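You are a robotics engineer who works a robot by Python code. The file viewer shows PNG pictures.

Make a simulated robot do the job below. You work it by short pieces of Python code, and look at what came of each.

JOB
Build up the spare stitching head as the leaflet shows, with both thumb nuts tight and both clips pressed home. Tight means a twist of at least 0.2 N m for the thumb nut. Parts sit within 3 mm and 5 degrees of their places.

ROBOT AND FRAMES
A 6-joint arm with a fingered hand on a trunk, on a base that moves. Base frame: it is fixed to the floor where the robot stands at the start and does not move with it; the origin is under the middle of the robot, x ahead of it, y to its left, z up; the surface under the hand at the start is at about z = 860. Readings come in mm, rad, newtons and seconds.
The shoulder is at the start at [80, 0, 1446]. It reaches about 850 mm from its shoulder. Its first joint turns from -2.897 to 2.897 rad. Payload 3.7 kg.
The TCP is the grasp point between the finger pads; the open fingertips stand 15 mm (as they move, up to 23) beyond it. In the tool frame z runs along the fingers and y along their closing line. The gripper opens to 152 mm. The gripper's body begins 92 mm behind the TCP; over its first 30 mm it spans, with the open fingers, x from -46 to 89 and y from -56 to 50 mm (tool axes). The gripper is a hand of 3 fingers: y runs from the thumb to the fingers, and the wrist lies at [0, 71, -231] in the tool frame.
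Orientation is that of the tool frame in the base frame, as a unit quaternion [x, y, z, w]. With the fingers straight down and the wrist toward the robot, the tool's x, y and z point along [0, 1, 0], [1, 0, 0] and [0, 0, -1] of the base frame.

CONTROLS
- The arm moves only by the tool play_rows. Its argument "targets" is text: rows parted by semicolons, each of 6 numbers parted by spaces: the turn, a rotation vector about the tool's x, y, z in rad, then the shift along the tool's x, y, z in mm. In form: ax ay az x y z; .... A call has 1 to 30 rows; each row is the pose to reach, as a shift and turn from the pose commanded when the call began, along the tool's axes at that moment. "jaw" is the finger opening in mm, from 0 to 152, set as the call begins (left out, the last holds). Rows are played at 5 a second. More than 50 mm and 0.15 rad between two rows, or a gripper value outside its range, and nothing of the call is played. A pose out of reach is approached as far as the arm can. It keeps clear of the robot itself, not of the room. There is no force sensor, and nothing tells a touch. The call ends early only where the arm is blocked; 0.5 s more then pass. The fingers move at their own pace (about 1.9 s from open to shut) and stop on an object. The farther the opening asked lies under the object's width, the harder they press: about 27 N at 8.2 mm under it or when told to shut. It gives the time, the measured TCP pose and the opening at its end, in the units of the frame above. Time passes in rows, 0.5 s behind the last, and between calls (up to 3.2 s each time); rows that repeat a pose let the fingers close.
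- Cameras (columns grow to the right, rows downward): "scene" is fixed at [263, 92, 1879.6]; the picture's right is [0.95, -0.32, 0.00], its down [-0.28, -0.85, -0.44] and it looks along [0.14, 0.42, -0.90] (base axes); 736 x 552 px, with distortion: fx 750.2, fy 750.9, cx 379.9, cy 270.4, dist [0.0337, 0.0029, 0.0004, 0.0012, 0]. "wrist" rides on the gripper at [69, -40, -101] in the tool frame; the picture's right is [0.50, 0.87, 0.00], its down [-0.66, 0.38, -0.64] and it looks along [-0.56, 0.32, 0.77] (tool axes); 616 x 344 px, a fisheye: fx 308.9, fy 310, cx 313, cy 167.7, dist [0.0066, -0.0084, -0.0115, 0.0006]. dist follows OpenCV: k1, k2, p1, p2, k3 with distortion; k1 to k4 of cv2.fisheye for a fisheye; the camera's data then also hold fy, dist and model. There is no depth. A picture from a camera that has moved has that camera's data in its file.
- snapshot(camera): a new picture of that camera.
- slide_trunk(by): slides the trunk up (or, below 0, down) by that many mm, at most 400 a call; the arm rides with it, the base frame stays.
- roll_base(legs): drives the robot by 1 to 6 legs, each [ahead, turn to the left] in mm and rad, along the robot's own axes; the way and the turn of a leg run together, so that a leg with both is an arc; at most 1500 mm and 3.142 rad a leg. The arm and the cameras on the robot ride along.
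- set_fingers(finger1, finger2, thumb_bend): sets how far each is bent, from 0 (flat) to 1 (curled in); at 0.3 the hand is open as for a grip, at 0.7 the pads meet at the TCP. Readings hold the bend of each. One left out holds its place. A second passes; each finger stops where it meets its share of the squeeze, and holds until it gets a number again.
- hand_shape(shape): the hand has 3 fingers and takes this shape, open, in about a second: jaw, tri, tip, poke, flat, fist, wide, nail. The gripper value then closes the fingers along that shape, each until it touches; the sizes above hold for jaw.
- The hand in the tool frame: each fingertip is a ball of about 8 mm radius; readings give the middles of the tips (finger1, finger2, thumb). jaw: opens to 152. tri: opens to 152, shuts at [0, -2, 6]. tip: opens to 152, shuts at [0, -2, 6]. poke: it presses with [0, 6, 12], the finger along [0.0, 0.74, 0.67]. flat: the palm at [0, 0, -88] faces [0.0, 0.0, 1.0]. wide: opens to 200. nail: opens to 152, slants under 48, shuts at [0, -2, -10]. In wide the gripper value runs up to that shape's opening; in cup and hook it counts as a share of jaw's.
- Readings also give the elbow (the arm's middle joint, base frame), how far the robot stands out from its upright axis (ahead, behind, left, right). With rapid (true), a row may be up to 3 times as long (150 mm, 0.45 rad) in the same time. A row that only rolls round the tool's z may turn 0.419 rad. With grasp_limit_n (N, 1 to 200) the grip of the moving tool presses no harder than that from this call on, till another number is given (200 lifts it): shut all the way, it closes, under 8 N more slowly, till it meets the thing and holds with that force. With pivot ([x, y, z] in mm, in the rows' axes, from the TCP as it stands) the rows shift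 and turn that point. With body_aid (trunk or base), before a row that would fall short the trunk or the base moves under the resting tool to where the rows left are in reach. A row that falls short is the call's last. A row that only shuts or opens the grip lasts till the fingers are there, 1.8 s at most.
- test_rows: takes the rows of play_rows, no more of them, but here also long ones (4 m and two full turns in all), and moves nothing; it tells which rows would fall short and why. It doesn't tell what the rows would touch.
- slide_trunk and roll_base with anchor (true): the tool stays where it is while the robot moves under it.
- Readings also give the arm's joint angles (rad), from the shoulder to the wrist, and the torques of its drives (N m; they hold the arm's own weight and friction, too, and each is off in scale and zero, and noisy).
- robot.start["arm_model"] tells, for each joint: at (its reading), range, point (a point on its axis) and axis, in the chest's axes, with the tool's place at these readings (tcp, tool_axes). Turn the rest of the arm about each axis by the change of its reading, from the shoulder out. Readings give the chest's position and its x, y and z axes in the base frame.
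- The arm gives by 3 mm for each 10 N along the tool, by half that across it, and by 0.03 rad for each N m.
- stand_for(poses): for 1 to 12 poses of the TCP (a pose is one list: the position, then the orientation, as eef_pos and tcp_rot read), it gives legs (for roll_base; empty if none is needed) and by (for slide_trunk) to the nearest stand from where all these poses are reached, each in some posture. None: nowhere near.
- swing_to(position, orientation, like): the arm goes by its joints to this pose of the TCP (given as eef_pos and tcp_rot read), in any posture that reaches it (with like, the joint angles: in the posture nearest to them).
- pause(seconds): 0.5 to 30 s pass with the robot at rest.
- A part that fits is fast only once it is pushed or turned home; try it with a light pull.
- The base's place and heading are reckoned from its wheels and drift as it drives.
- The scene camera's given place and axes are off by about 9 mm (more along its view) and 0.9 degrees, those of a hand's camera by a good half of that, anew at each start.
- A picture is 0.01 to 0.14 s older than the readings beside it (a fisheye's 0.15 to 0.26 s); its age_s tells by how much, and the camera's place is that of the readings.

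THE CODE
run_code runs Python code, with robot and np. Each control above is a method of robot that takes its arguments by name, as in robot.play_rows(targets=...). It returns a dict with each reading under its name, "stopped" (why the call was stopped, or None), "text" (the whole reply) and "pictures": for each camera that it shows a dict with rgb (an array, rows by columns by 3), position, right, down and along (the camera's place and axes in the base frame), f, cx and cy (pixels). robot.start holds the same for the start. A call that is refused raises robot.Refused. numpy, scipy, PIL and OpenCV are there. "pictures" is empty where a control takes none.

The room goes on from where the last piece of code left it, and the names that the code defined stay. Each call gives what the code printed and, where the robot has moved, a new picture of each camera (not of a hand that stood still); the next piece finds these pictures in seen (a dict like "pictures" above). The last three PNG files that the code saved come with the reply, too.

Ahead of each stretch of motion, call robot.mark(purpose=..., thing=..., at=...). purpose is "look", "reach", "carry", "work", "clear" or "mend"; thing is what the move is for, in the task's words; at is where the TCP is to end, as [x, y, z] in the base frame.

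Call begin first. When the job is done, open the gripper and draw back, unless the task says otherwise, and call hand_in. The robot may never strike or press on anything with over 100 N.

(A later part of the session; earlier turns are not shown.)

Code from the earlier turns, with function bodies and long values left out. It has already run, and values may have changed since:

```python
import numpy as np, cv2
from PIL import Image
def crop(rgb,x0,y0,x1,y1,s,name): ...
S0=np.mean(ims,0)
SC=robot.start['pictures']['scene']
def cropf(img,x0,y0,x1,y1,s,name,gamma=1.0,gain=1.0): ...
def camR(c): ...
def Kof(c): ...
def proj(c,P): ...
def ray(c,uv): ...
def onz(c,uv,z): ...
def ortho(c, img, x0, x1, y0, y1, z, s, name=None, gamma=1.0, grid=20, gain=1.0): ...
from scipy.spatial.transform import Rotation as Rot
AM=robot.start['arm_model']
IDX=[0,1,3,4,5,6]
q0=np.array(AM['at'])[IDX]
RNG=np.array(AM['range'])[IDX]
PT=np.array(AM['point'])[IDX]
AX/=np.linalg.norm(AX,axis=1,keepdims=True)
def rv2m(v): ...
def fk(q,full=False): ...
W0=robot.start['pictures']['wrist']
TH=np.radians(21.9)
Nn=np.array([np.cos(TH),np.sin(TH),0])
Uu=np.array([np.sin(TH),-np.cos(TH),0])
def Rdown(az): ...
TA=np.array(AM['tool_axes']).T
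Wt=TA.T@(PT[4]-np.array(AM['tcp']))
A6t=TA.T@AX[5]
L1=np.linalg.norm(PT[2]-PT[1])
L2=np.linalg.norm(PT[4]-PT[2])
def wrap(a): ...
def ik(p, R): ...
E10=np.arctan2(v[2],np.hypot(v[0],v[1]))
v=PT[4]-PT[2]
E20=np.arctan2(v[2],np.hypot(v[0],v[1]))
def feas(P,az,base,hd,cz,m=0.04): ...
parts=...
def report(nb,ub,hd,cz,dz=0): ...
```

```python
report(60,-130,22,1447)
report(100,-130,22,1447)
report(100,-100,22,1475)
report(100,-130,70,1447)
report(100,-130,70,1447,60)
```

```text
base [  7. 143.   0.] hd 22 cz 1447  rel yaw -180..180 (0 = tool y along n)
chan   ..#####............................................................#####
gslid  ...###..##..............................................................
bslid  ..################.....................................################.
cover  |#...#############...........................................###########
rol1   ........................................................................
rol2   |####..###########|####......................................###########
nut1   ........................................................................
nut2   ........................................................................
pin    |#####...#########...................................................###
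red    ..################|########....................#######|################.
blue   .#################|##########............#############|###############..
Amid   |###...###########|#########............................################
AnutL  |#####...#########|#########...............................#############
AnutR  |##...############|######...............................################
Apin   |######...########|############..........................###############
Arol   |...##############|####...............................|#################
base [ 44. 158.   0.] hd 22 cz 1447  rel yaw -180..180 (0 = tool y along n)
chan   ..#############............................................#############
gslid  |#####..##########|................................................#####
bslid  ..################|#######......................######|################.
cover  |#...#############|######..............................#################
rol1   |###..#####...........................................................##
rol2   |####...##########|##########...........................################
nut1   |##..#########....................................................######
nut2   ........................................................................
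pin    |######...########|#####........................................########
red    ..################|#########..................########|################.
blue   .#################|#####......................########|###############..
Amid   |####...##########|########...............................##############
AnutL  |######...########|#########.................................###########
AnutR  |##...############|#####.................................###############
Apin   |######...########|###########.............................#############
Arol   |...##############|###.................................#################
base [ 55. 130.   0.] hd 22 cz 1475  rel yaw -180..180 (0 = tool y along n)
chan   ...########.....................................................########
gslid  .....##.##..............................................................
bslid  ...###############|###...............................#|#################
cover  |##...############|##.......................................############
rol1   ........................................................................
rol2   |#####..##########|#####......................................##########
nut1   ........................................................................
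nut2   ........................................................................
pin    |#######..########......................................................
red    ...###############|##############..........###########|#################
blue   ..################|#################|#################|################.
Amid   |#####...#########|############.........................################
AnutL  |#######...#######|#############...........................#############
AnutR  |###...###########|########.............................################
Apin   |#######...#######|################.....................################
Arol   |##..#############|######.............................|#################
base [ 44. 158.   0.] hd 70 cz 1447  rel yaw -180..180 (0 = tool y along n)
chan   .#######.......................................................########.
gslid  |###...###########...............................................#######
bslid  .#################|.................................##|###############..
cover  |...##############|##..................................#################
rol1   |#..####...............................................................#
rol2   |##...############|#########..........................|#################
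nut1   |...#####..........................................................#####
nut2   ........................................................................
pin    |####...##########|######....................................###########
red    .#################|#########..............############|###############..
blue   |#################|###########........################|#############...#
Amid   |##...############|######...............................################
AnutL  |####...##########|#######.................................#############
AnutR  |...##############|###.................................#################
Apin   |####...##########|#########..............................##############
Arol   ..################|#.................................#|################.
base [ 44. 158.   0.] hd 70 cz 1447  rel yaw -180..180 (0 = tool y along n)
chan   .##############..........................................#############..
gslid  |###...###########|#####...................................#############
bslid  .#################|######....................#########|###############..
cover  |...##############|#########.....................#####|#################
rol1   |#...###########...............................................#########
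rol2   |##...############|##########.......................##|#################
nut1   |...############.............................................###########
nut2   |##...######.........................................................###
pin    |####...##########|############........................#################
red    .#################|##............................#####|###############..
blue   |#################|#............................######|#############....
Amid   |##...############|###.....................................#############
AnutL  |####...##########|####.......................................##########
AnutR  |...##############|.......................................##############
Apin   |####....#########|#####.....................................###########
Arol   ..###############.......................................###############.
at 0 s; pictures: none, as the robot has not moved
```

```python
import pickle
ST={'r':robot.start}
def pose(r): return np.array(r['eef_pos'],float),Rot.from_quat(r['tcp_rot']).as_matrix()
print(repr(robot.start['eef_pos']),repr(robot.start['tcp_rot']),robot.start['fingertips'])
CMD=list(pose(robot.start)); CMD[1]=Rdown(0)
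def rows_of(poses):
    p0,R0=CMD; out=[]
    for p,R in poses:
        rv=Rot.from_matrix(R0.T@R).as_rotvec(); d=R0.T@(np.array(p)-p0)
        out.append('%.5f %.5f %.5f %.3f %.3f %.3f'%(*rv,*d))
    return '; '.join(out)
def resample(dense,vmax=45,wmax=0.14,ease=True,nmin=1):
    s=[0]
    for a,b in zip(dense[:-1],dense[1:]):
        s.append(s[-1]+max(np.linalg.norm(b[0]-a[0])/vmax,Rot.from_matrix(a[1].T@b[1]).magnitude()/wmax,1e-9))
    s=np.array(s); L=s[-1]
    if ease and L>1.5:
        n=max(int(np.ceil(L+1.0)),nmin,3); w=np.ones(n); w[0]=0.55; w[-1]=0.45
    else:
        n=max(int(np.ceil(L)),nmin); w=np.ones(n)
    t=np.cumsum(w)/w.sum()*L; out=[]
    for x in t:
        i=min(np.searchsorted(s,x-1e-9),len(s)-1); i=max(i,1); f=np.clip((x-s[i-1])/(s[i]-s[i-1]),0,1)
        a,b=dense[i-1],dense[i]
        out.append((a[0]+(b[0]-a[0])*f,a[1]@rv2m(Rot.from_matrix(a[1].T@b[1]).as_rotvec()*f)))
    return out
def chest(r=None):
    r=r or ST['r']; return np.array(r['chest position'],float),np.array(r['chest axes'],float).T
def ikb(p,R,r=None,dz=0):
    c,Rc=chest(r); s=ik(Rc.T@(np.array(p)-c-[0,0,dz-2]),Rc.T@R); return s[0] if s else None
qa=q0.copy(); pb=np.array([470,-10,1010.]); qb=ikb(pb,Rdown(155)); print(qa,qb)
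c,Rc=chest()
dense=[]
for t in np.linspace(0,1,100):
    q=qa+(qb-qa)*t
    p,R=fk(q); dense.append((Rc@p+c+[0,0,-2],Rc@R))
for p,R in dense[::9]: print(p.round(),np.degrees(np.arccos(-R[2,2])).round(),np.degrees(np.arctan2(R[1,1],R[0,1])).round())
print(len(resample(dense)))
```

```text
[529.4, -89.1, 921.5] [0.707, 0.707, 0.001, 0.0] [[73.6, 42.4, 5.9], [-72.7, 41.2, 5.8], [0.3, -84.0, 5.7]]
[ 0.16825  0.86603  0.45553 -0.11921 -2.0101  -0.18029] [-0.0609574   0.17654958  2.02259436 -0.31169703 -1.5642581  -2.74546913]
[529. -88. 922.] 0.0 0.0
[550. -65. 918.] 9.0 12.0
[563. -41. 920.] 16.0 25.0
[568. -19. 925.] 22.0 39.0
[566.  -1. 932.] 26.0 54.0
[558.  14. 940.] 28.0 70.0
[546.  23. 949.] 28.0 87.0
[530.  27. 957.] 26.0 103.0
[514.  25. 967.] 22.0 118.0
[498.  18. 978.] 16.0 131.0
[483.   6. 992.] 9.0 143.0
code8:38: RuntimeWarning: invalid value encountered in arccos
  for p,R in dense[::9]: print(p.round(),np.degrees(np.arccos(-R[2,2])).round(),np.degrees(np.arctan2(R[1,1],R[0,1])).round())
[ 470.  -10. 1010.] nan 155.0
22
at 0 s; pictures: none, as the robot has not moved
```

```python
def margin(q): return np.min(np.r_[q-RNG[:,0],RNG[:,1]-q]) if q is not None else -9
d2=[]
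for t,(p,R) in zip(np.linspace(0,1,100),dense):
    p=p.copy(); zt=921.5+(1010-921.5)*(1-(1-t)**3); p[2]=zt
    p[:2]+= (1-t)*(CMD[0][:2]-dense[0][0][:2])
    d2.append((p,R))
d2[-1]=(pb,Rdown(155))
ps=resample(d2)
print([round(margin(ikb(*x)),2) for x in ps])
print(robot.test_rows(targets=rows_of(ps))['text'])
```

```text
[np.float64(-0.05), np.float64(-0.09), np.float64(-0.11), np.float64(-0.11), np.float64(-0.1), np.float64(-0.08), np.float64(-0.06), np.float64(-0.04), np.float64(-0.02), np.float64(0.01), np.float64(0.04), np.float64(0.06), np.float64(0.09), np.float64(0.13), np.float64(0.16), np.float64(0.19), np.float64(0.23), np.float64(0.27), np.float64(0.31), np.float64(0.36), np.float64(0.31), np.float64(0.26)]
would fall short: row 1, 2, 3, 4, 5, 6, 7, 8, 9, 10, 11, 12, 13, 14, 15, 16, 17, 18, 19, 20 (row 1: joint 5 at its end (1 is at the shoulder); short by 6.0 mm and 0.035 rad; another posture of the arm reaches the last pose; with body_aid the robot looks for a place from which the rows are in reach)
fingertips at the last pose, as now bent (base frame): [[401.0, -58.0, 1005.0], [463.0, 75.0, 1005.0], [546.0, -45.0, 1005.0]]
at 0 s; pictures: scene, wrist
```

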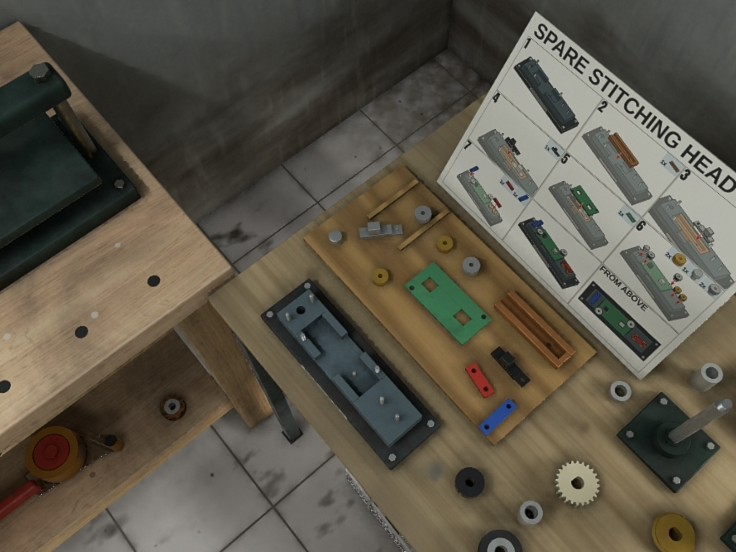

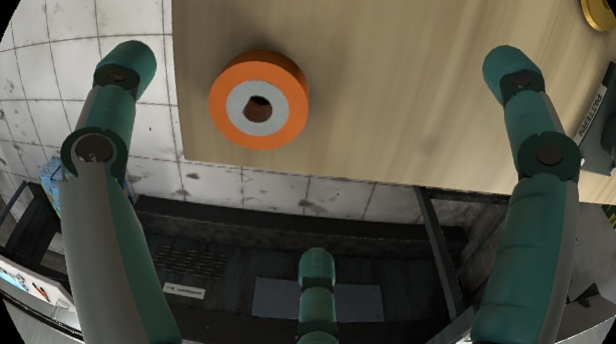

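```python
def log(r):
    ST['r']=r
    p,R=pose(r)
    print('t',r['time_s'],'stopped',r['stopped'],'pos',r['eef_pos'],'err',(p-CMD[0]).round(1),'rot err',Rot.from_matrix(R@CMD[1].T).as_rotvec().round(4),'gap',r['finger_gap'],'bend',r['bend'],'\n tips',r['fingertips'],'q',r['joint angles'],'tq',r['joint torques'],'chest',r['chest position'])
    TIPS.append((r['shape'],r['bend'],r['fingertips'],r['finger_gap']))
    return r
TIPS=[]
def play(ps,test=True,**kw):
    for i in range(0,len(ps),30):
        rows=rows_of(ps[i:i+30])
        if test:
            t=robot.test_rows(targets=rows)['text']
            if 'would fall short' in t: print(t); raise RuntimeError('short')
        r=robot.play_rows(targets=rows,**kw)
        CMD[0],CMD[1]=np.array(ps[i:i+30][-1][0],float),ps[i:i+30][-1][1]
        log(r)
        if r['stopped']: print(r['text']); break
    return r
dense=[]
for t in np.linspace(0,1,100):
    w=np.full(6,t); w[1]=1-(1-t)**1.6; w[4]=1-(1-t)**3
    q=qa+(qb-qa)*w
    p,R=fk(q); dense.append((Rc@p+c+[0,0,-2],Rc@R))
e0=CMD[0]-dense[0][0]
dense=[(p+e0*(1-t),R) for (p,R),t in zip(dense,np.linspace(0,1,100))]; dense[-1]=(pb,Rdown(155))
ps=resample(dense)
tips=np.array(robot.start['fingertips'])
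for p,R in ps[::2]: print(p.round(),((tips@R.T)+p).round().tolist())
print(robot.test_rows(targets=rows_of(ps))['text'])
```

```text
[535. -83. 914.] [[573.0, -7.0, 912.0], [581.0, -153.0, 908.0], [452.0, -87.0, 905.0]]
[551. -60. 895.] [[571.0, 23.0, 904.0], [611.0, -117.0, 890.0], [472.0, -81.0, 874.0]]
[557. -36. 885.] [[556.0, 48.0, 900.0], [630.0, -77.0, 884.0], [489.0, -73.0, 853.0]]
[555. -14. 882.] [[531.0, 66.0, 899.0], [636.0, -35.0, 887.0], [502.0, -66.0, 843.0]]
[546.   4. 884.] [[500.0, 74.0, 900.0], [629.0, 5.0, 895.0], [511.0, -59.0, 840.0]]
[531.  18. 890.] [[468.0, 73.0, 903.0], [610.0, 40.0, 907.0], [517.0, -52.0, 846.0]]
[514.  25. 901.] [[437.0, 62.0, 908.0], [583.0, 68.0, 921.0], [521.0, -48.0, 859.0]]
[496.  25. 916.] [[413.0, 41.0, 917.0], [551.0, 86.0, 936.0], [524.0, -45.0, 880.0]]
[482.  20. 937.] [[397.0, 14.0, 933.0], [518.0, 93.0, 953.0], [529.0, -44.0, 908.0]]
[472.   9. 964.] [[391.0, -18.0, 958.0], [488.0, 90.0, 972.0], [535.0, -44.0, 945.0]]
[ 469.   -6. 1000.] [[397.0, -51.0, 994.0], [467.0, 77.0, 997.0], [543.0, -45.0, 992.0]]
every row is in reach
fingertips at the last pose, as now bent (base frame): [[401.0, -58.0, 1005.0], [463.0, 75.0, 1005.0], [546.0, -45.0, 1005.0]]
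at 0 s; pictures: scene, wrist
```

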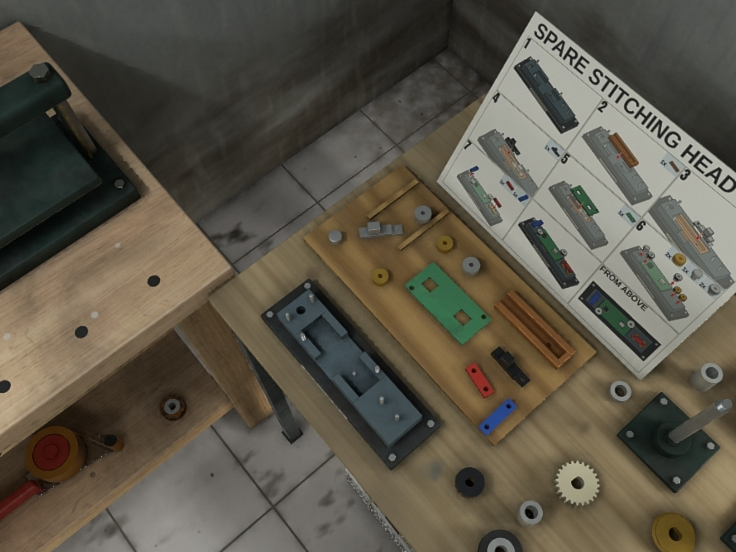

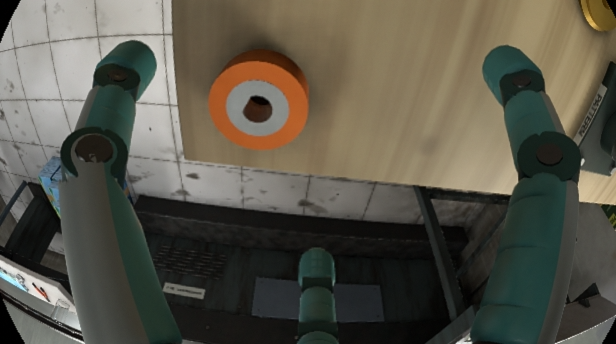

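```python
dense=[]
for t in np.linspace(0,1,100):
    w=np.full(6,t); w[1]=t-0.55*t*(1-t); w[4]=1-(1-t)**1.5
    q=qa+(qb-qa)*w
    p,R=fk(q); dense.append((Rc@p+c+[0,0,-2],Rc@R))
e0=CMD[0]-dense[0][0]
dense=[(p+e0*(1-t),R) for (p,R),t in zip(dense,np.linspace(0,1,100))]; dense[-1]=(pb,Rdown(155))
ps=resample(dense)
for p,R in ps[::2]: print(p.round(),((tips@R.T)+p).round().tolist())
print(robot.test_rows(targets=rows_of(ps))['text'])
```

```text
[541. -84. 924.] [[580.0, -8.0, 922.0], [587.0, -154.0, 918.0], [458.0, -88.0, 914.0]]
[579. -63. 936.] [[599.0, 19.0, 945.0], [639.0, -121.0, 933.0], [500.0, -84.0, 913.0]]
[605. -42. 951.] [[603.0, 42.0, 966.0], [677.0, -84.0, 954.0], [537.0, -79.0, 917.0]]
[619. -21. 967.] [[595.0, 59.0, 982.0], [699.0, -44.0, 977.0], [567.0, -72.0, 925.0]]
[622.  -2. 981.] [[577.0, 69.0, 993.0], [704.0, -4.0, 1000.0], [589.0, -64.0, 935.0]]
[615.  13. 992.] [[552.0, 70.0, 997.0], [692.0, 33.0, 1017.0], [603.0, -57.0, 946.0]]
[599.  22. 999.] [[523.0, 61.0, 996.0], [667.0, 63.0, 1027.0], [609.0, -51.0, 957.0]]
[ 576.   25. 1002.] [[494.0, 43.0, 993.0], [629.0, 84.0, 1029.0], [607.0, -46.0, 969.0]]
[ 548.   21. 1004.] [[464.0, 17.0, 990.0], [584.0, 94.0, 1025.0], [597.0, -43.0, 980.0]]
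[ 516.   11. 1005.] [[436.0, -15.0, 992.0], [532.0, 92.0, 1016.0], [579.0, -43.0, 991.0]]
[ 479.   -6. 1009.] [[407.0, -51.0, 1001.0], [477.0, 78.0, 1006.0], [553.0, -45.0, 1002.0]]
every row is in reach
fingertips at the last pose, as now bent (base frame): [[401.0, -58.0, 1005.0], [463.0, 75.0, 1005.0], [546.0, -45.0, 1005.0]]
at 0 s; pictures: scene, wrist
```

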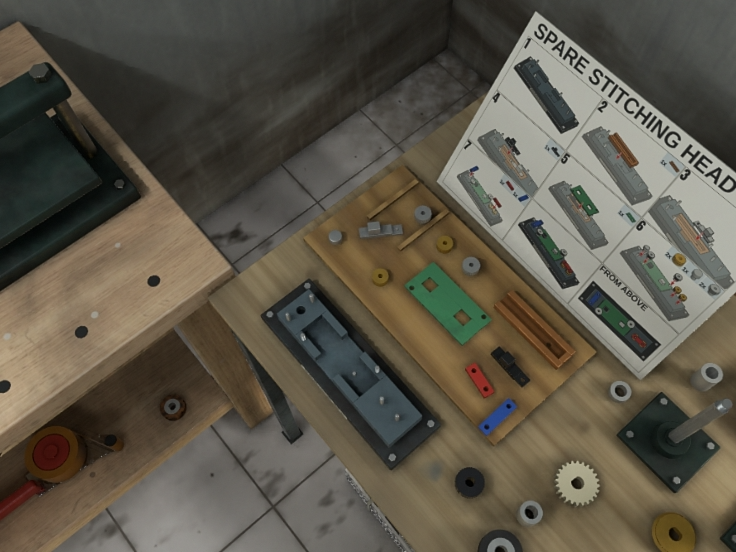

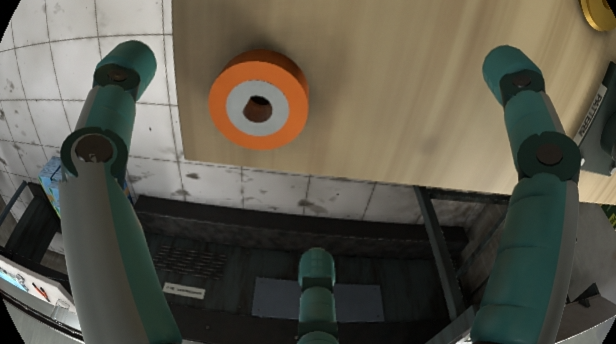

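```python
dense=[]
for t in np.linspace(0,1,100):
    w=np.full(6,t); w[1]=t-0.3*t*(1-t)**2*1.3; w[4]=1-(1-t)**1.15
    q=qa+(qb-qa)*w
    p,R=fk(q); dense.append((Rc@p+c+[0,0,-2],Rc@R))
e0=CMD[0]-dense[0][0]
dense=[(p+e0*(1-t),R) for (p,R),t in zip(dense,np.linspace(0,1,100))]; dense[-1]=(pb,Rdown(155))
ps=resample(dense)
T=np.array([(tips@R.T)+p for p,R in ps]); print(T[...,2].min(),T[...,0].max())
assert T[...,2].min()>911 and T[...,0].max()<685
robot.mark(purpose='reach',thing='copper channel of the stitching head',at=[470,-10,1010])
r=play(ps,jaw=120)
VIEWS={}
def grab(name,n=4):
    v={}
    for cam in ('wrist','scene'):
        L=[robot.snapshot(camera=cam)['pictures'][cam] for i in range(n)]
        c=dict(L[-1]); c['img']=np.mean([l['rgb'].astype(np.float32) for l in L],0); v[cam]=c
    v['r']={k:x for k,x in ST['r'].items() if k!='pictures'}; v['cmd']=(CMD[0].copy(),CMD[1].copy())
    VIEWS[name]=v; return v
v=grab('v0')
print(r['text'])
```

```text
906.9703984674214 673.9089242687323
Traceback (most recent call last):
  File "code12", line 11, in <module>
    assert T[...,2].min()>911 and T[...,0].max()<685
           ^^^^^^^^^^^^^^^^^^^^^^^^^^^^^^^^^^^^^^^^^
AssertionError
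at 0 s; pictures: none, as the robot has not moved
```

```python
dense=[]
for t in np.linspace(0,1,100):
    w=np.full(6,t); w[1]=t-0.5*t*(1-t)**2; w[4]=1-(1-t)**1.05
    q=qa+(qb-qa)*w
    p,R=fk(q); dense.append((Rc@p+c+[0,0,-2],Rc@R))
e0=CMD[0]-dense[0][0]
dense=[(p+e0*(1-t),R) for (p,R),t in zip(dense,np.linspace(0,1,100))]; dense[-1]=(pb,Rdown(155))
ps=resample(dense)
T=np.array([(tips@R.T)+p for p,R in ps]); print(T[...,2].min(),T[...,0].max())
assert T[...,2].min()>911 and T[...,0].max()<695
robot.mark(purpose='reach',thing='copper channel of the stitching head',at=[470,-10,1010])
r=play(ps,jaw=120)
VIEWS={}
def grab(name,n=4):
    v={}
    for cam in ('wrist','scene'):
        L=[robot.snapshot(camera=cam)['pictures'][cam] for i in range(n)]
        c=dict(L[-1]); c['img']=np.mean([l['rgb'].astype(np.float32) for l in L],0); v[cam]=c
    v['r']={k:x for k,x in ST['r'].items() if k!='pictures'}; v['cmd']=(CMD[0].copy(),CMD[1].copy())
    VIEWS[name]=v; return v
v=grab('v0')
print(r['text'])
```

```text
911.9156581657516 676.6734734826009
t 4.8 stopped None pos [469.9, -10.7, 1012.1] err [-0.1 -0.7  2.1] rot err [-0.0017 -0.0011 -0.0028] gap 117.6 bend [0.38, 0.38, 0.4] 
 tips [[58.7, 34.3, 6.2], [-59.4, 33.8, 6.0], [0.5, -67.4, 5.7]] q [-0.061, 0.176, 0.0, 2.026, -0.314, -1.566, -2.745] tq [-0.51, 11.24, -0.36, 2.35, -0.17, 0.65, -0.17] chest [-0.6, 0.0, 1446.9]
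time_s: 4.8
eef_pos: [469.9, -10.7, 1012.1]
tcp_rot: [-0.536, 0.844, -0.001, 0.0]
finger_gap: 117.6
shape: jaw
bend: [0.38, 0.38, 0.4]
fingertips: [[58.7, 34.3, 6.2], [-59.4, 33.8, 6.0], [0.5, -67.4, 5.7]]
joint angles: [-0.061, 0.176, 0.0, 2.026, -0.314, -1.566, -2.745]
joint torques: [-0.51, 11.24, -0.36, 2.35, -0.17, 0.65, -0.17]
elbow: [174.0, 5.6, 1115.0]
joints allow a turn about the tool's z of: [0.873, -0.175]
trunk travel left (down, up): [-807.0, 33.0]
robot x, y, heading: [0.6, -1.5, -0.003]
stands out: [552.0, 268.0, 304.0, 304.0]
chest position: [-0.6, 0.0, 1446.9]
chest axes: [[1.0, 0.0, 0.0002], [0.0, 1.0, 0.0], [-0.0002, 0.0, 1.0]]
at 5 s; pictures: scene, wrist
```

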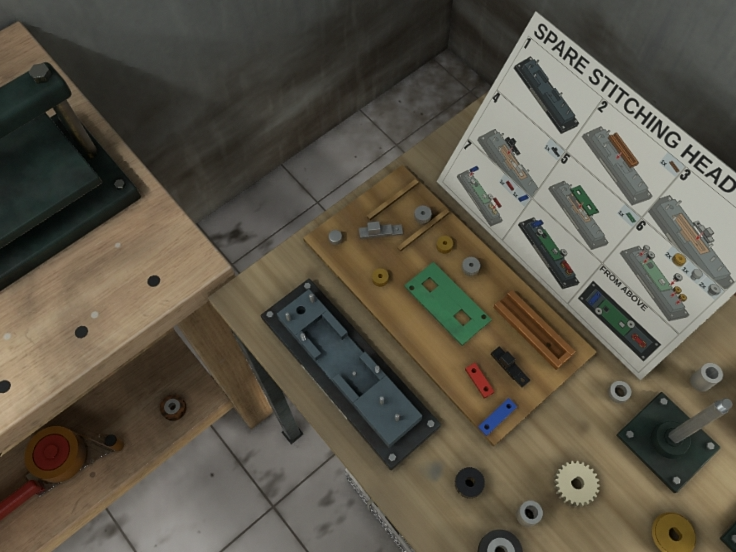

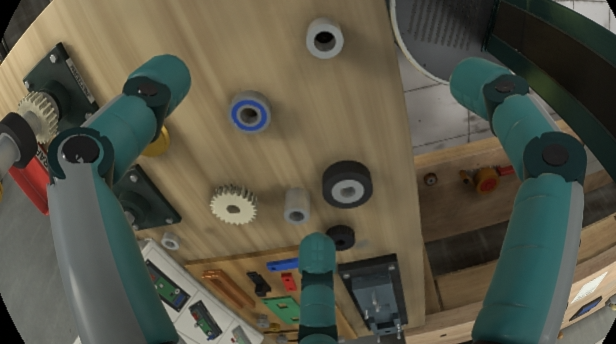

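```python
W=v['wrist']
cropf(W['img'],360,0,616,200,4,'a.png',0.7)
for z in (100,200,300,400):
    print(z,onz(W,[[392,5],[396,35],[410,60],[430,75],[448,82]],z).round().tolist())
print(onz(W,[[385,0],[400,80],[412,160],[422,260]],860)@Nn)
ortho(W,W['img'],200,800,-100,700,860,1.5,'b.png',0.8,grid=50)
```

```text
100 [[211.0, 55.0, 100.0], [178.0, 156.0, 100.0], [109.0, 238.0, 100.0], [19.0, 282.0, 100.0], [-61.0, 298.0, 100.0]]
200 [[237.0, 40.0, 200.0], [208.0, 131.0, 200.0], [146.0, 206.0, 200.0], [64.0, 246.0, 200.0], [-8.0, 259.0, 200.0]]
300 [[263.0, 26.0, 300.0], [237.0, 107.0, 300.0], [182.0, 173.0, 300.0], [110.0, 209.0, 300.0], [45.0, 221.0, 300.0]]
400 [[289.0, 12.0, 400.0], [267.0, 83.0, 400.0], [218.0, 141.0, 400.0], [155.0, 172.0, 400.0], [98.0, 183.0, 400.0]]
[365.80369445 366.73664066 366.220516   363.21389396]
at 5 s; pictures: a.png, b.png
```

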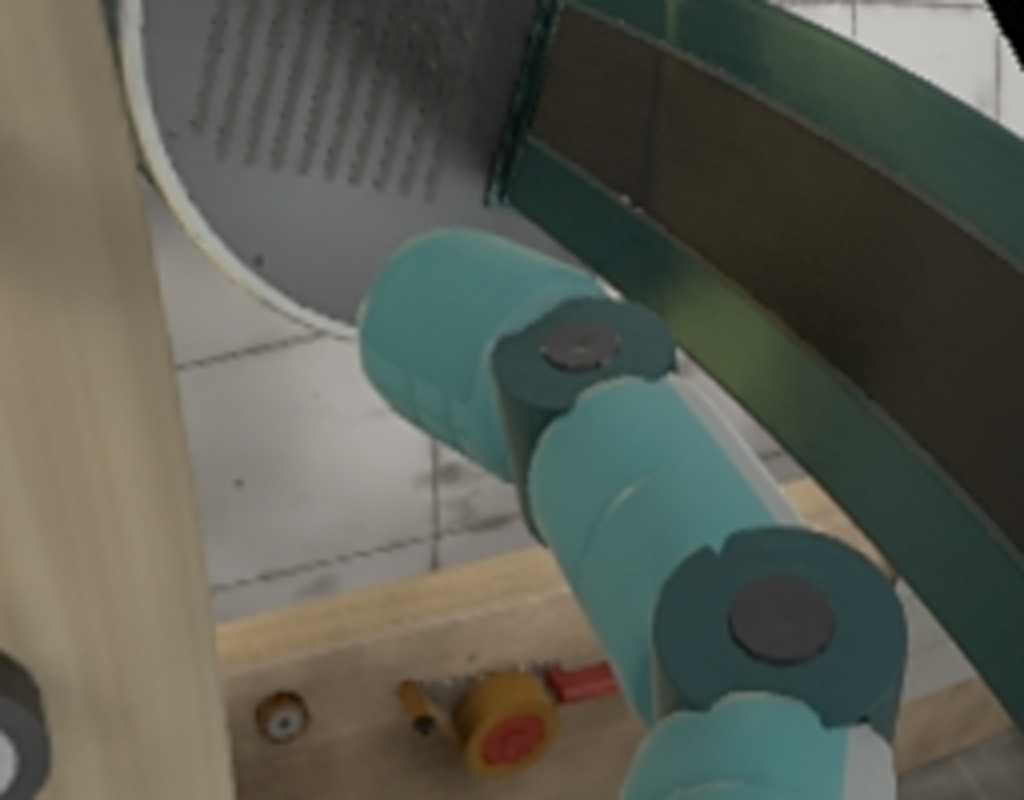

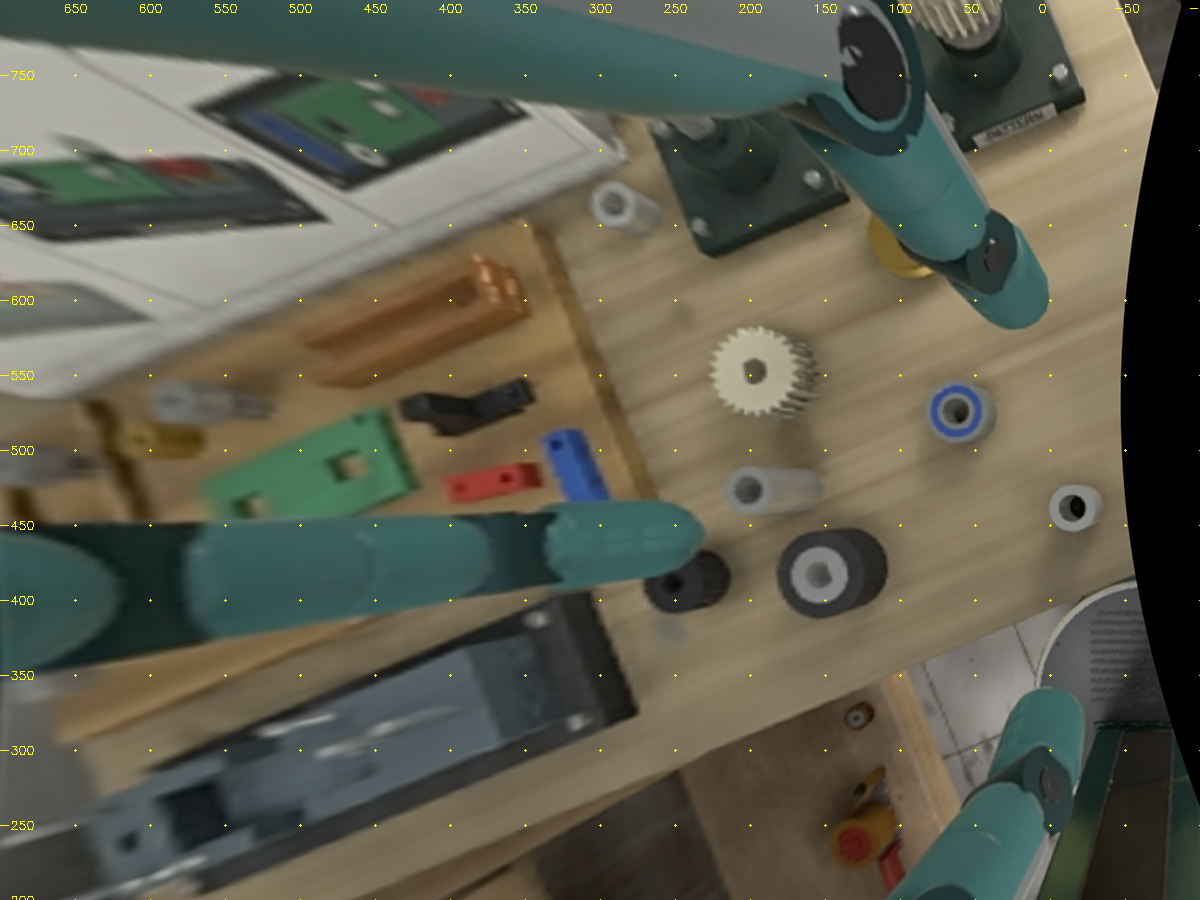

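```python
robot.mark(purpose='reach',thing='copper channel of the stitching head',at=[362,400,1010])
r=robot.roll_base(legs=[[0,0.855],[70,0]])
print(r['text'])
ST['r']=r
CMD[0],CMD[1]=pose(r)
v=grab('v1')
```

```text
time_s: 8.6
eef_pos: [362.4, 401.8, 1009.1]
tcp_rot: [0.839, -0.545, 0.001, 0.001]
finger_gap: 117.6
shape: jaw
bend: [0.38, 0.38, 0.4]
fingertips: [[58.7, 34.3, 6.2], [-59.4, 33.8, 6.0], [0.5, -67.4, 5.7]]
joint angles: [-0.063, 0.176, 0.0, 2.023, -0.316, -1.566, -2.744]
joint torques: [-0.15, 10.88, -0.44, 2.61, -0.15, 0.64, -0.23]
elbow: [157.1, 188.4, 1116.3]
trunk travel left (down, up): [-807.0, 33.0]
robot x, y, heading: [47.0, 53.2, 0.862]
stands out: [554.0, 268.0, 304.0, 304.0]
chest position: [46.1, 53.5, 1444.3]
chest axes: [[0.6538, 0.7567, -0.001], [-0.7567, 0.6538, 0.0], [0.0007, 0.0008, 1.0]]
at 9 s; pictures: scene, wrist
```

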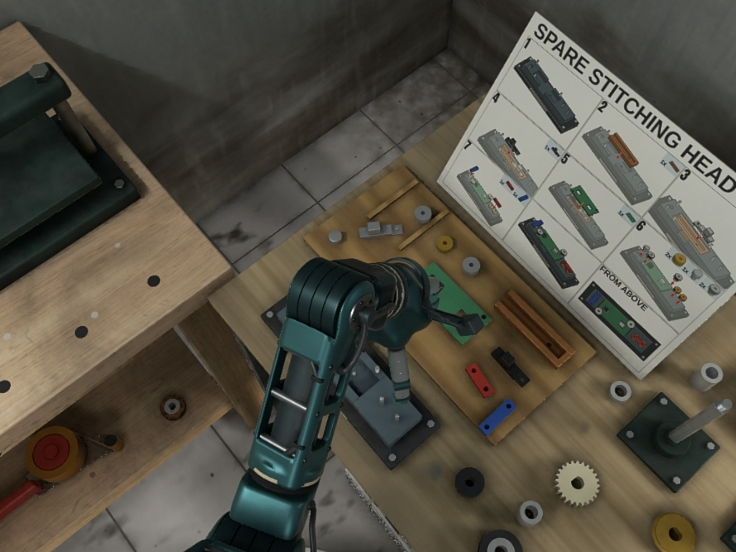

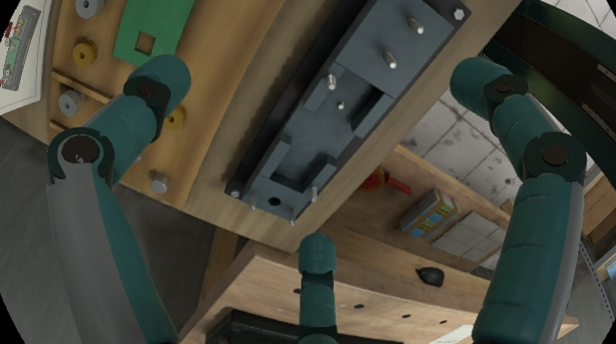

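```python
import time
W=v['wrist']; print({k:x for k,x in W.items() if k not in('rgb','img')})
def camtool(v):
    W=v['wrist']; p,R=pose(v['r']); return R.T@(W['position']-p), camR(W)@R
for k in VIEWS: print(camtool(VIEWS[k]))
p,R=pose(robot.start); print(R.T@(W0['position']-p),camR(W0)@R)
def show(img,x0,y0,x1,y1,s,name,gamma=0.7,gain=1.0,lines=(),pts=(),ticks=10):
    a=np.asarray(img,np.float32)[y0:y1,x0:x1]
    a=cv2.resize(a,None,fx=s,fy=s,interpolation=cv2.INTER_CUBIC)
    a=(255*np.clip(a*gain/255,0,1)**gamma).astype(np.uint8).copy()
    f=lambda uv:((np.asarray(uv)-[x0,y0]+0.5)*s-0.5)
    for L in lines:
        col=(255,0,0)
        if isinstance(L,tuple): L,col=L
        cv2.polylines(a,[np.round(f(L)*16).astype(np.int32)],False,col,1,cv2.LINE_AA,4)
    for P in pts:
        col=(255,255,0)
        if isinstance(P,tuple) and len(P)==2 and np.ndim(P[0])>0: P,col=P
        for q in f(np.reshape(P,(-1,2))): cv2.circle(a,(int(round(q[0])),int(round(q[1]))),1,col,-1)
    if ticks:
        for x in range(-(-x0//ticks)*ticks,x1,ticks):
            X=int(round((x-x0+0.5)*s-0.5)); cv2.line(a,(X,0),(X,6),(255,255,0),1); cv2.putText(a,str(x),(X-12,18),0,0.38,(255,255,0),1)
        for y in range(-(-y0//ticks)*ticks,y1,ticks):
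            Y=int(round((y-y0+0.5)*s-0.5)); cv2.line(a,(0,Y),(6,Y),(255,255,0),1); cv2.putText(a,str(y),(8,Y+4),0,0.38,(255,255,0),1)
    if name: Image.fromarray(a).save(name)
    return a
def sphere_outline(c,P,rad):
    d=np.asarray(P)-c['position']; D=np.linalg.norm(d); d/=D
    a=np.cross(d,[0.3,0.5,0.81]);a/=np.linalg.norm(a);b=np.cross(d,a); t=np.linspace(0,2*np.pi,60)[:,None]; s=rad/D
    return proj(c,c['position']+100*(d*np.sqrt(1-s*s)+s*(a*np.cos(t)+b*np.sin(t))))
p,R=pose(v['r'])
L=[sphere_outline(W,p+R@np.array(t),8) for t in v['r']['fingertips']]
show(W['img'],0,0,616,344,2.2,'a.png',lines=L,ticks=50)
show(W['img'],215,0,480,235,5,'b.png')
```

```text
{'position': array([ 426.3,  356.2, 1111.7]), 'right': array([-0.5862, -0.8102,  0.0016]), 'down': array([-0.621 ,  0.4507,  0.6412]), 'along': array([-0.5202,  0.3748, -0.7674]), 'f': 308.9, 'cx': 313.0, 'cy': 167.7, 'fy': 310.0, 'dist': array([ 0.0066, -0.0084, -0.0115,  0.0006]), 'model': 'fisheye', 'age_s': 0.182}
(array([  67.77162209,  -39.57994224, -100.26068727]), array([[ 0.50082672,  0.86548554,  0.00107561],
       [-0.66212757,  0.38387401, -0.64365957],
       [-0.5575135 ,  0.32170335,  0.76526042]]))
(array([  67.92182611,  -39.7848144 , -102.43595112]), array([[ 5.01940536e-01,  8.64935056e-01,  2.96156843e-04],
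       [-6.62448329e-01,  3.84536410e-01, -6.42808596e-01],
       [-5.56021952e-01,  3.22467591e-01,  7.66054882e-01]]))
[  71.84268305  -39.05731695 -100.8538293 ] [[ 0.50139821  0.86519821  0.00223295]
 [-0.66088869  0.38461131 -0.64449206]
 [-0.55858166  0.32161834  0.76456636]]
at 9 s; pictures: a.png, b.png
```

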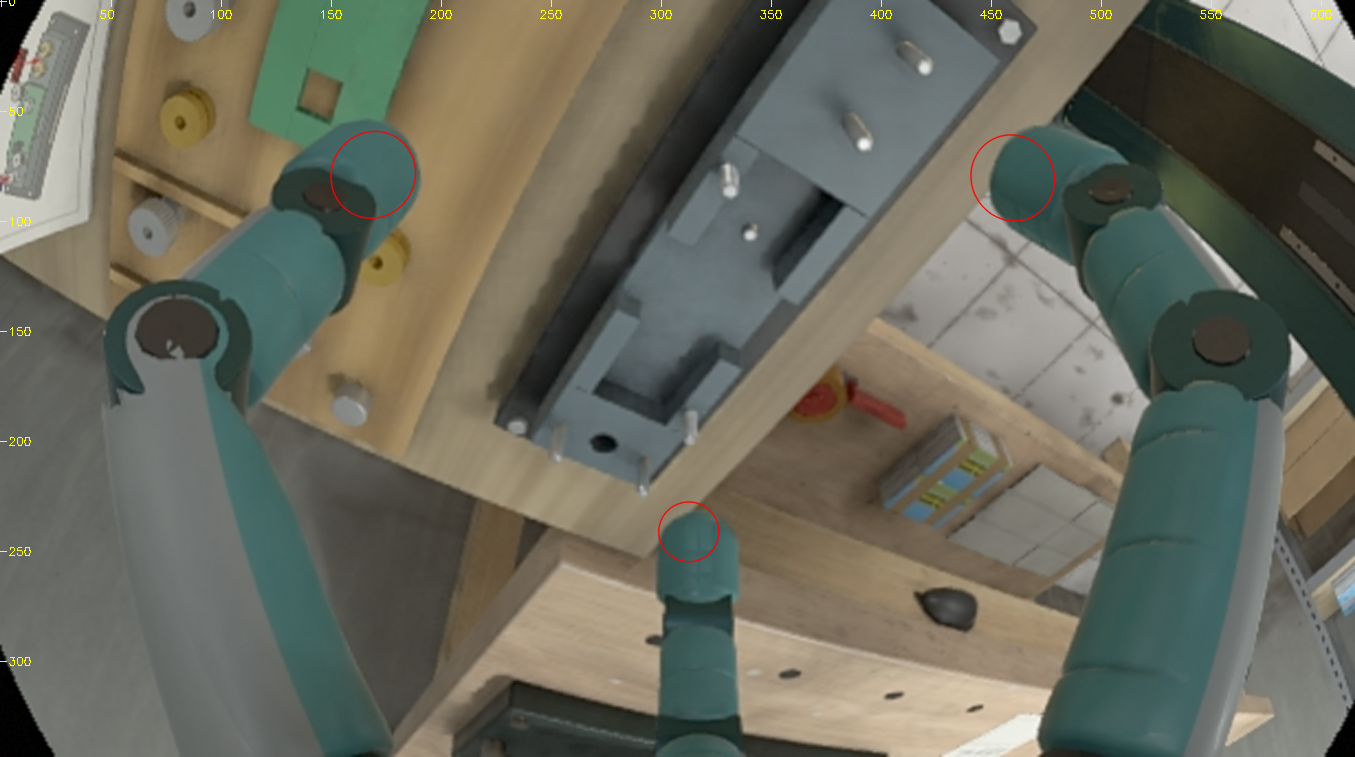

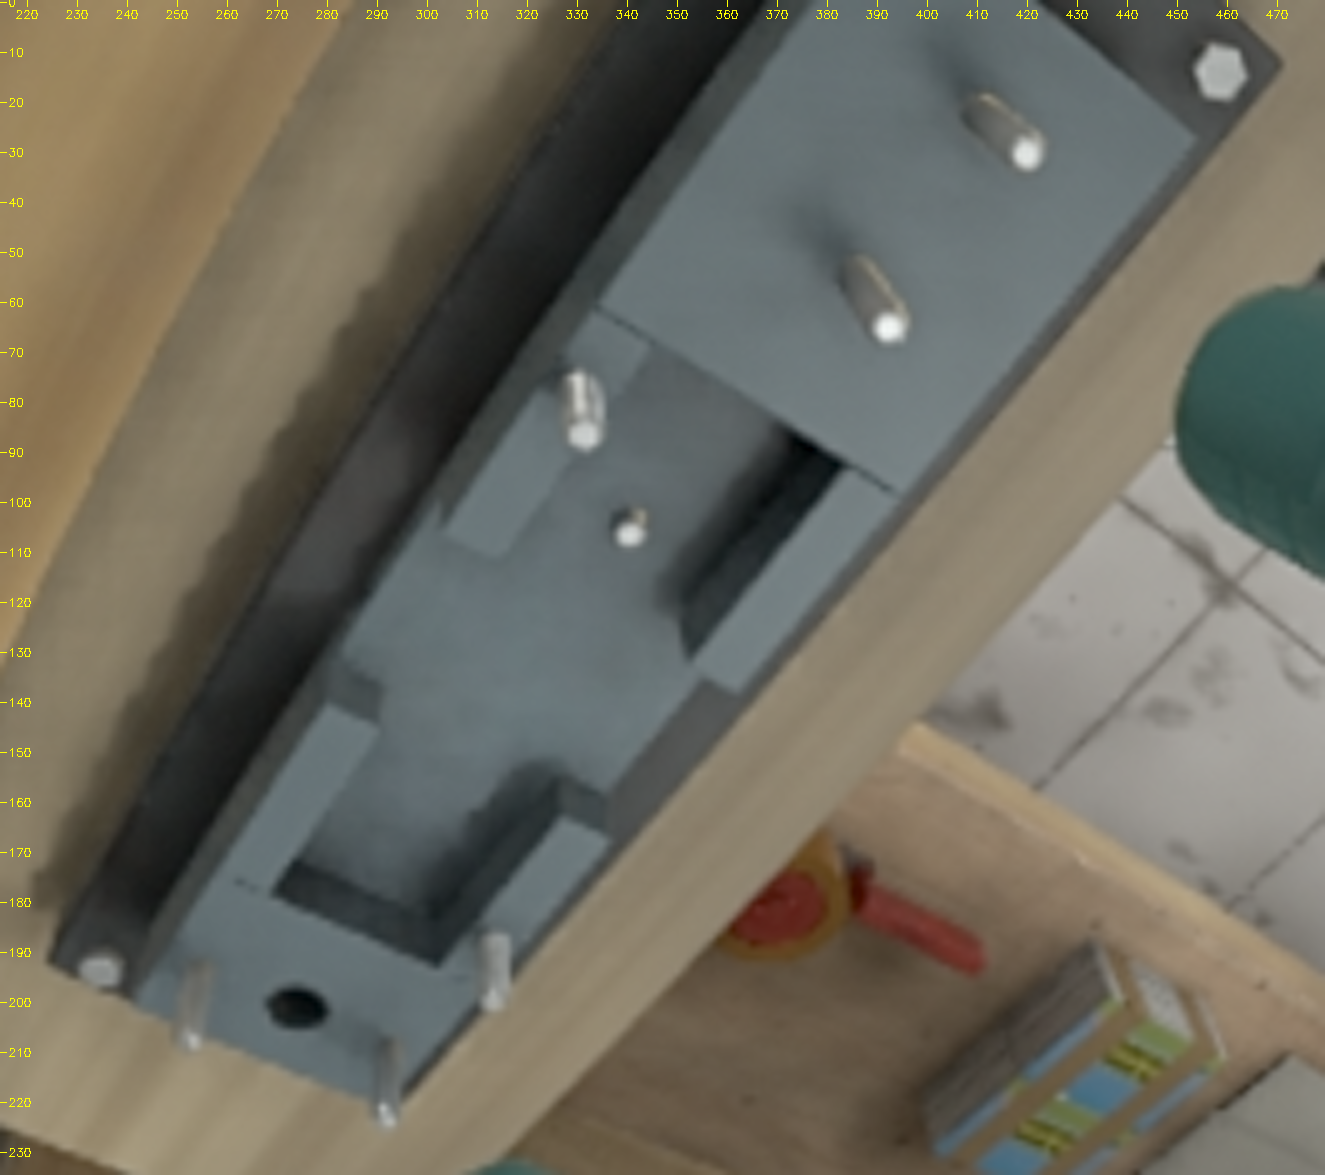

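```python
s40,c40=np.sin(np.radians(40)),np.cos(np.radians(40)); c30=np.cos(np.radians(30))
MT=np.array([80*c30,-40,-101.]); _r=np.array([0.5,c30,0]); _a=np.array([-s40*c30,s40*0.5,c40]); MR=np.array([_r,np.cross(_a,_r),_a])
def orth(M):
    u,s,vt=np.linalg.svd(M); return u@vt
def toolpose(W):
    R=orth(camR(W)).T@MR; return W['position']-R@MT,R
def azof(R): return np.degrees(np.arctan2(R[1,1]-R[0,0],R[0,1]+R[1,0]))
for nm,Wx,rr in (('start',W0,robot.start),('v0',VIEWS['v0']['wrist'],VIEWS['v0']['r']),('v1',VIEWS['v1']['wrist'],VIEWS['v1']['r'])):
    p,R=toolpose(Wx); print(nm,p.round(2),rr['eef_pos'],azof(R).round(2),R[:,2].round(4))
CMD[0],CMD[1]=toolpose(VIEWS['v1']['wrist'])
def log(r):
    ST['r']=r
    W=r['pictures'].get('wrist') or robot.snapshot(camera='wrist')['pictures']['wrist']
    p,R=toolpose(W); ST['p'],ST['R']=p,R
    print('t',r['time_s'],'stop',r['stopped'],'cam-tcp',p.round(2),'az %.2f'%azof(R),'err',(p-CMD[0]).round(2),'rot',Rot.from_matrix(R@CMD[1].T).as_rotvec().round(4),'read',r['eef_pos'],'\n gap',r['finger_gap'],'bend',r['bend'],'tips',r['fingertips'],'\n q',r['joint angles'],'tq',r['joint torques'],'chest z',r['chest position'][2])
    TIPS.append((r['shape'],r['bend'],r['fingertips'],r['finger_gap']))
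    return r
def line(a,b,n=20):
    rv=Rot.from_matrix(a[1].T@b[1]).as_rotvec()
    return [(np.array(a[0],float)+(np.array(b[0],float)-a[0])*t,a[1]@rv2m(rv*t)) for t in np.linspace(0,1,n)]
def goto(p,R=None,v=45,w=0.14,nmin=1,ease=True,**kw):
    R=CMD[1] if R is None else (Rdown(R) if np.isscalar(R) else R)
    return play(resample(line(tuple(CMD),(np.array(p,float),R)),v,w,ease,nmin),**kw)
for P in ([585,400,880],[585,400,950],[570,395,875],[310,440,890],[310,440,950]):
    print(P,ikb(P,Rdown(202)).round(2))
```

```text
start [530.37 -86.79 921.54] [529.4, -89.1, 921.5] 0.09 [ 6.0e-04 -1.7e-03 -1.0e+00]
v0 [ 470.18   -9.04 1011.45] [469.9, -10.7, 1012.1] 154.89 [ 2.e-03 -5.e-04 -1.e+00]
v1 [ 361.56  402.84 1010.53] [362.4, 401.8, 1009.1] -155.89 [ 7.0e-04 -2.6e-03 -1.0e+00]
[585, 400, 880] [ 0.31  0.71  0.63 -0.18 -0.65 -2.87]
[585, 400, 950] [ 0.31  0.64  1.04 -0.13 -0.99 -2.94]
[570, 395, 875] [ 0.3   0.62  0.77 -0.17 -0.71 -2.87]
[310, 440, 890] [-0.26  0.1   1.66 -0.47 -1.24 -2.37]
[310, 440, 950] [-0.26  0.13  1.85 -0.45 -1.44 -2.47]
at 9 s; pictures: none, as the robot has not moved
```

```python
CMD[0]=np.array([362.0,402.3,1010.0]); CMD[1]=Rdown(204.0)
robot.mark(purpose='reach',thing='copper channel',at=[585,397,945])
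r=goto([450,400,975],202); v=grab('v2')
Image.fromarray(cv2.resize(v['wrist']['img'],None,fx=2,fy=2,interpolation=cv2.INTER_CUBIC).clip(0,255).astype(np.uint8)).save('a.png')
r=goto([585,397,945],202); v=grab('v3')
Image.fromarray(cv2.resize(v['wrist']['img'],None,fx=2,fy=2,interpolation=cv2.INTER_CUBIC).clip(0,255).astype(np.uint8)).save('b.png')
```

```text
t 9.9 stop None cam-tcp [449.51 400.13 976.2 ] az -157.99 err [-0.49  0.13  1.2 ] rot [-0.0001 -0.0015  0.0001] read [448.8, 399.6, 976.5] 
 gap 117.6 bend [0.38, 0.38, 0.4] tips [[58.7, 34.3, 6.2], [-59.4, 33.8, 6.0], [0.5, -67.4, 5.7]] 
 q [0.119, 0.297, 0.0, 1.705, -0.232, -1.339, -2.812] tq [-0.21, 12.7, -0.41, 3.43, -0.19, 0.86, -0.16] chest z 1446.8
t 11.3 stop None cam-tcp [583.49 397.91 945.62] az -157.98 err [-1.51  0.91  0.62] rot [-0.0002  0.0005  0.0003] read [584.2, 397.2, 946.3] 
 gap 117.6 bend [0.38, 0.38, 0.4] tips [[58.7, 34.3, 6.2], [-59.4, 33.8, 6.0], [0.5, -67.4, 5.7]] 
 q [0.309, 0.627, 0.0, 1.028, -0.129, -0.967, -2.943] tq [-0.76, 17.5, -0.44, 3.52, -0.12, 0.84, -0.12] chest z 1446.8
at 11 s; pictures: scene, wrist, a.png, b.png
```

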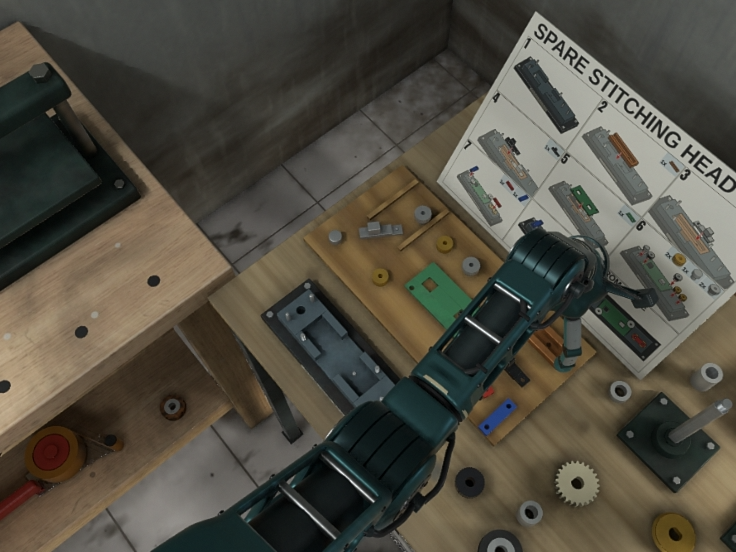

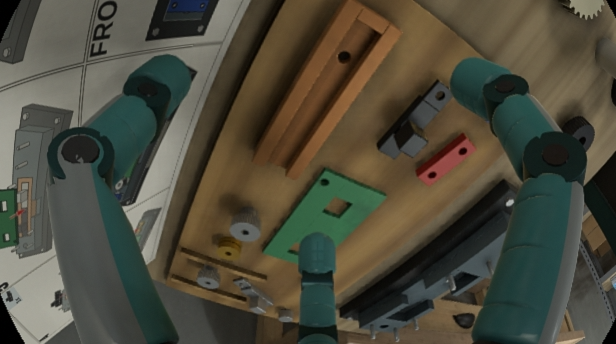

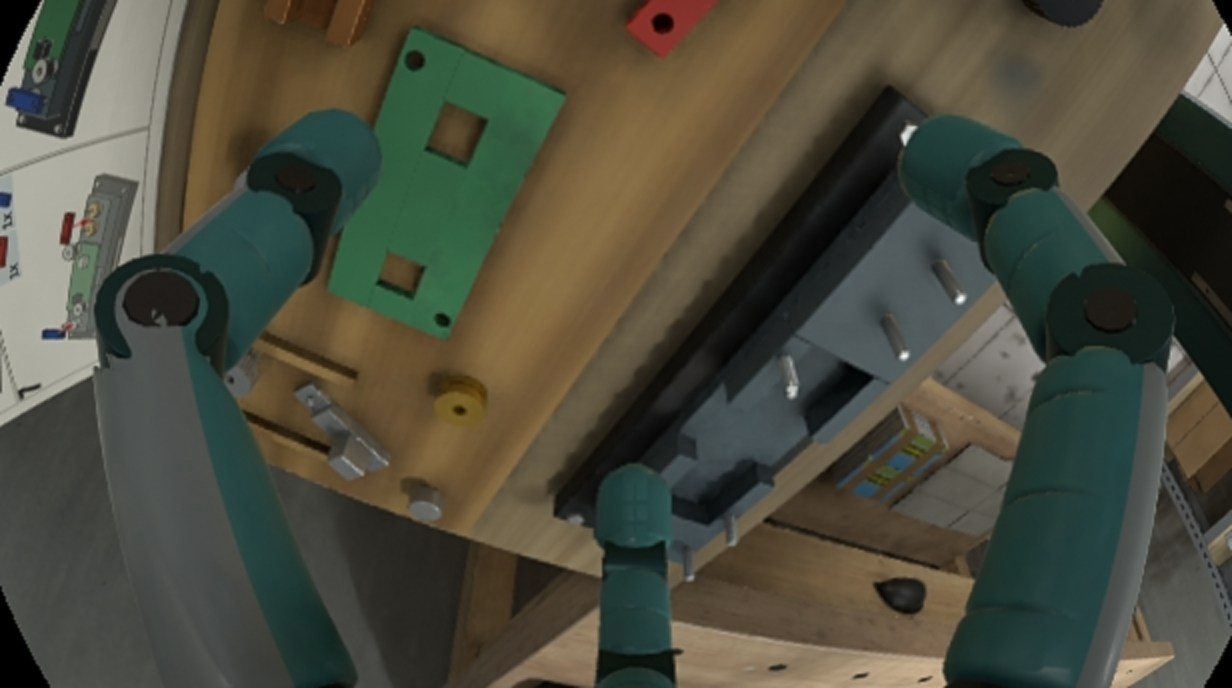

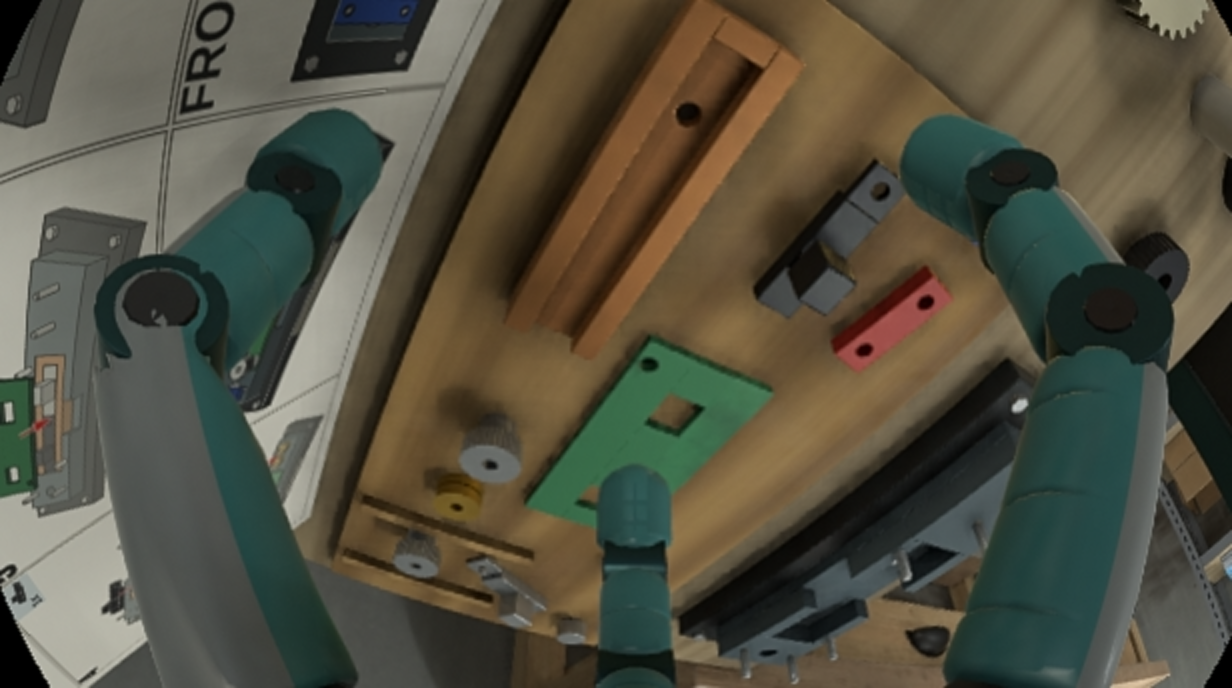

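```python
show(S0,255,270,445,475,6,'a.png')
show(VIEWS['v2']['wrist']['img'],270,35,500,295,5,'b.png')
show(VIEWS['v3']['wrist']['img'],245,0,485,270,5,'c.png')
```

```text
at 11 s; pictures: a.png, b.png, c.png
```

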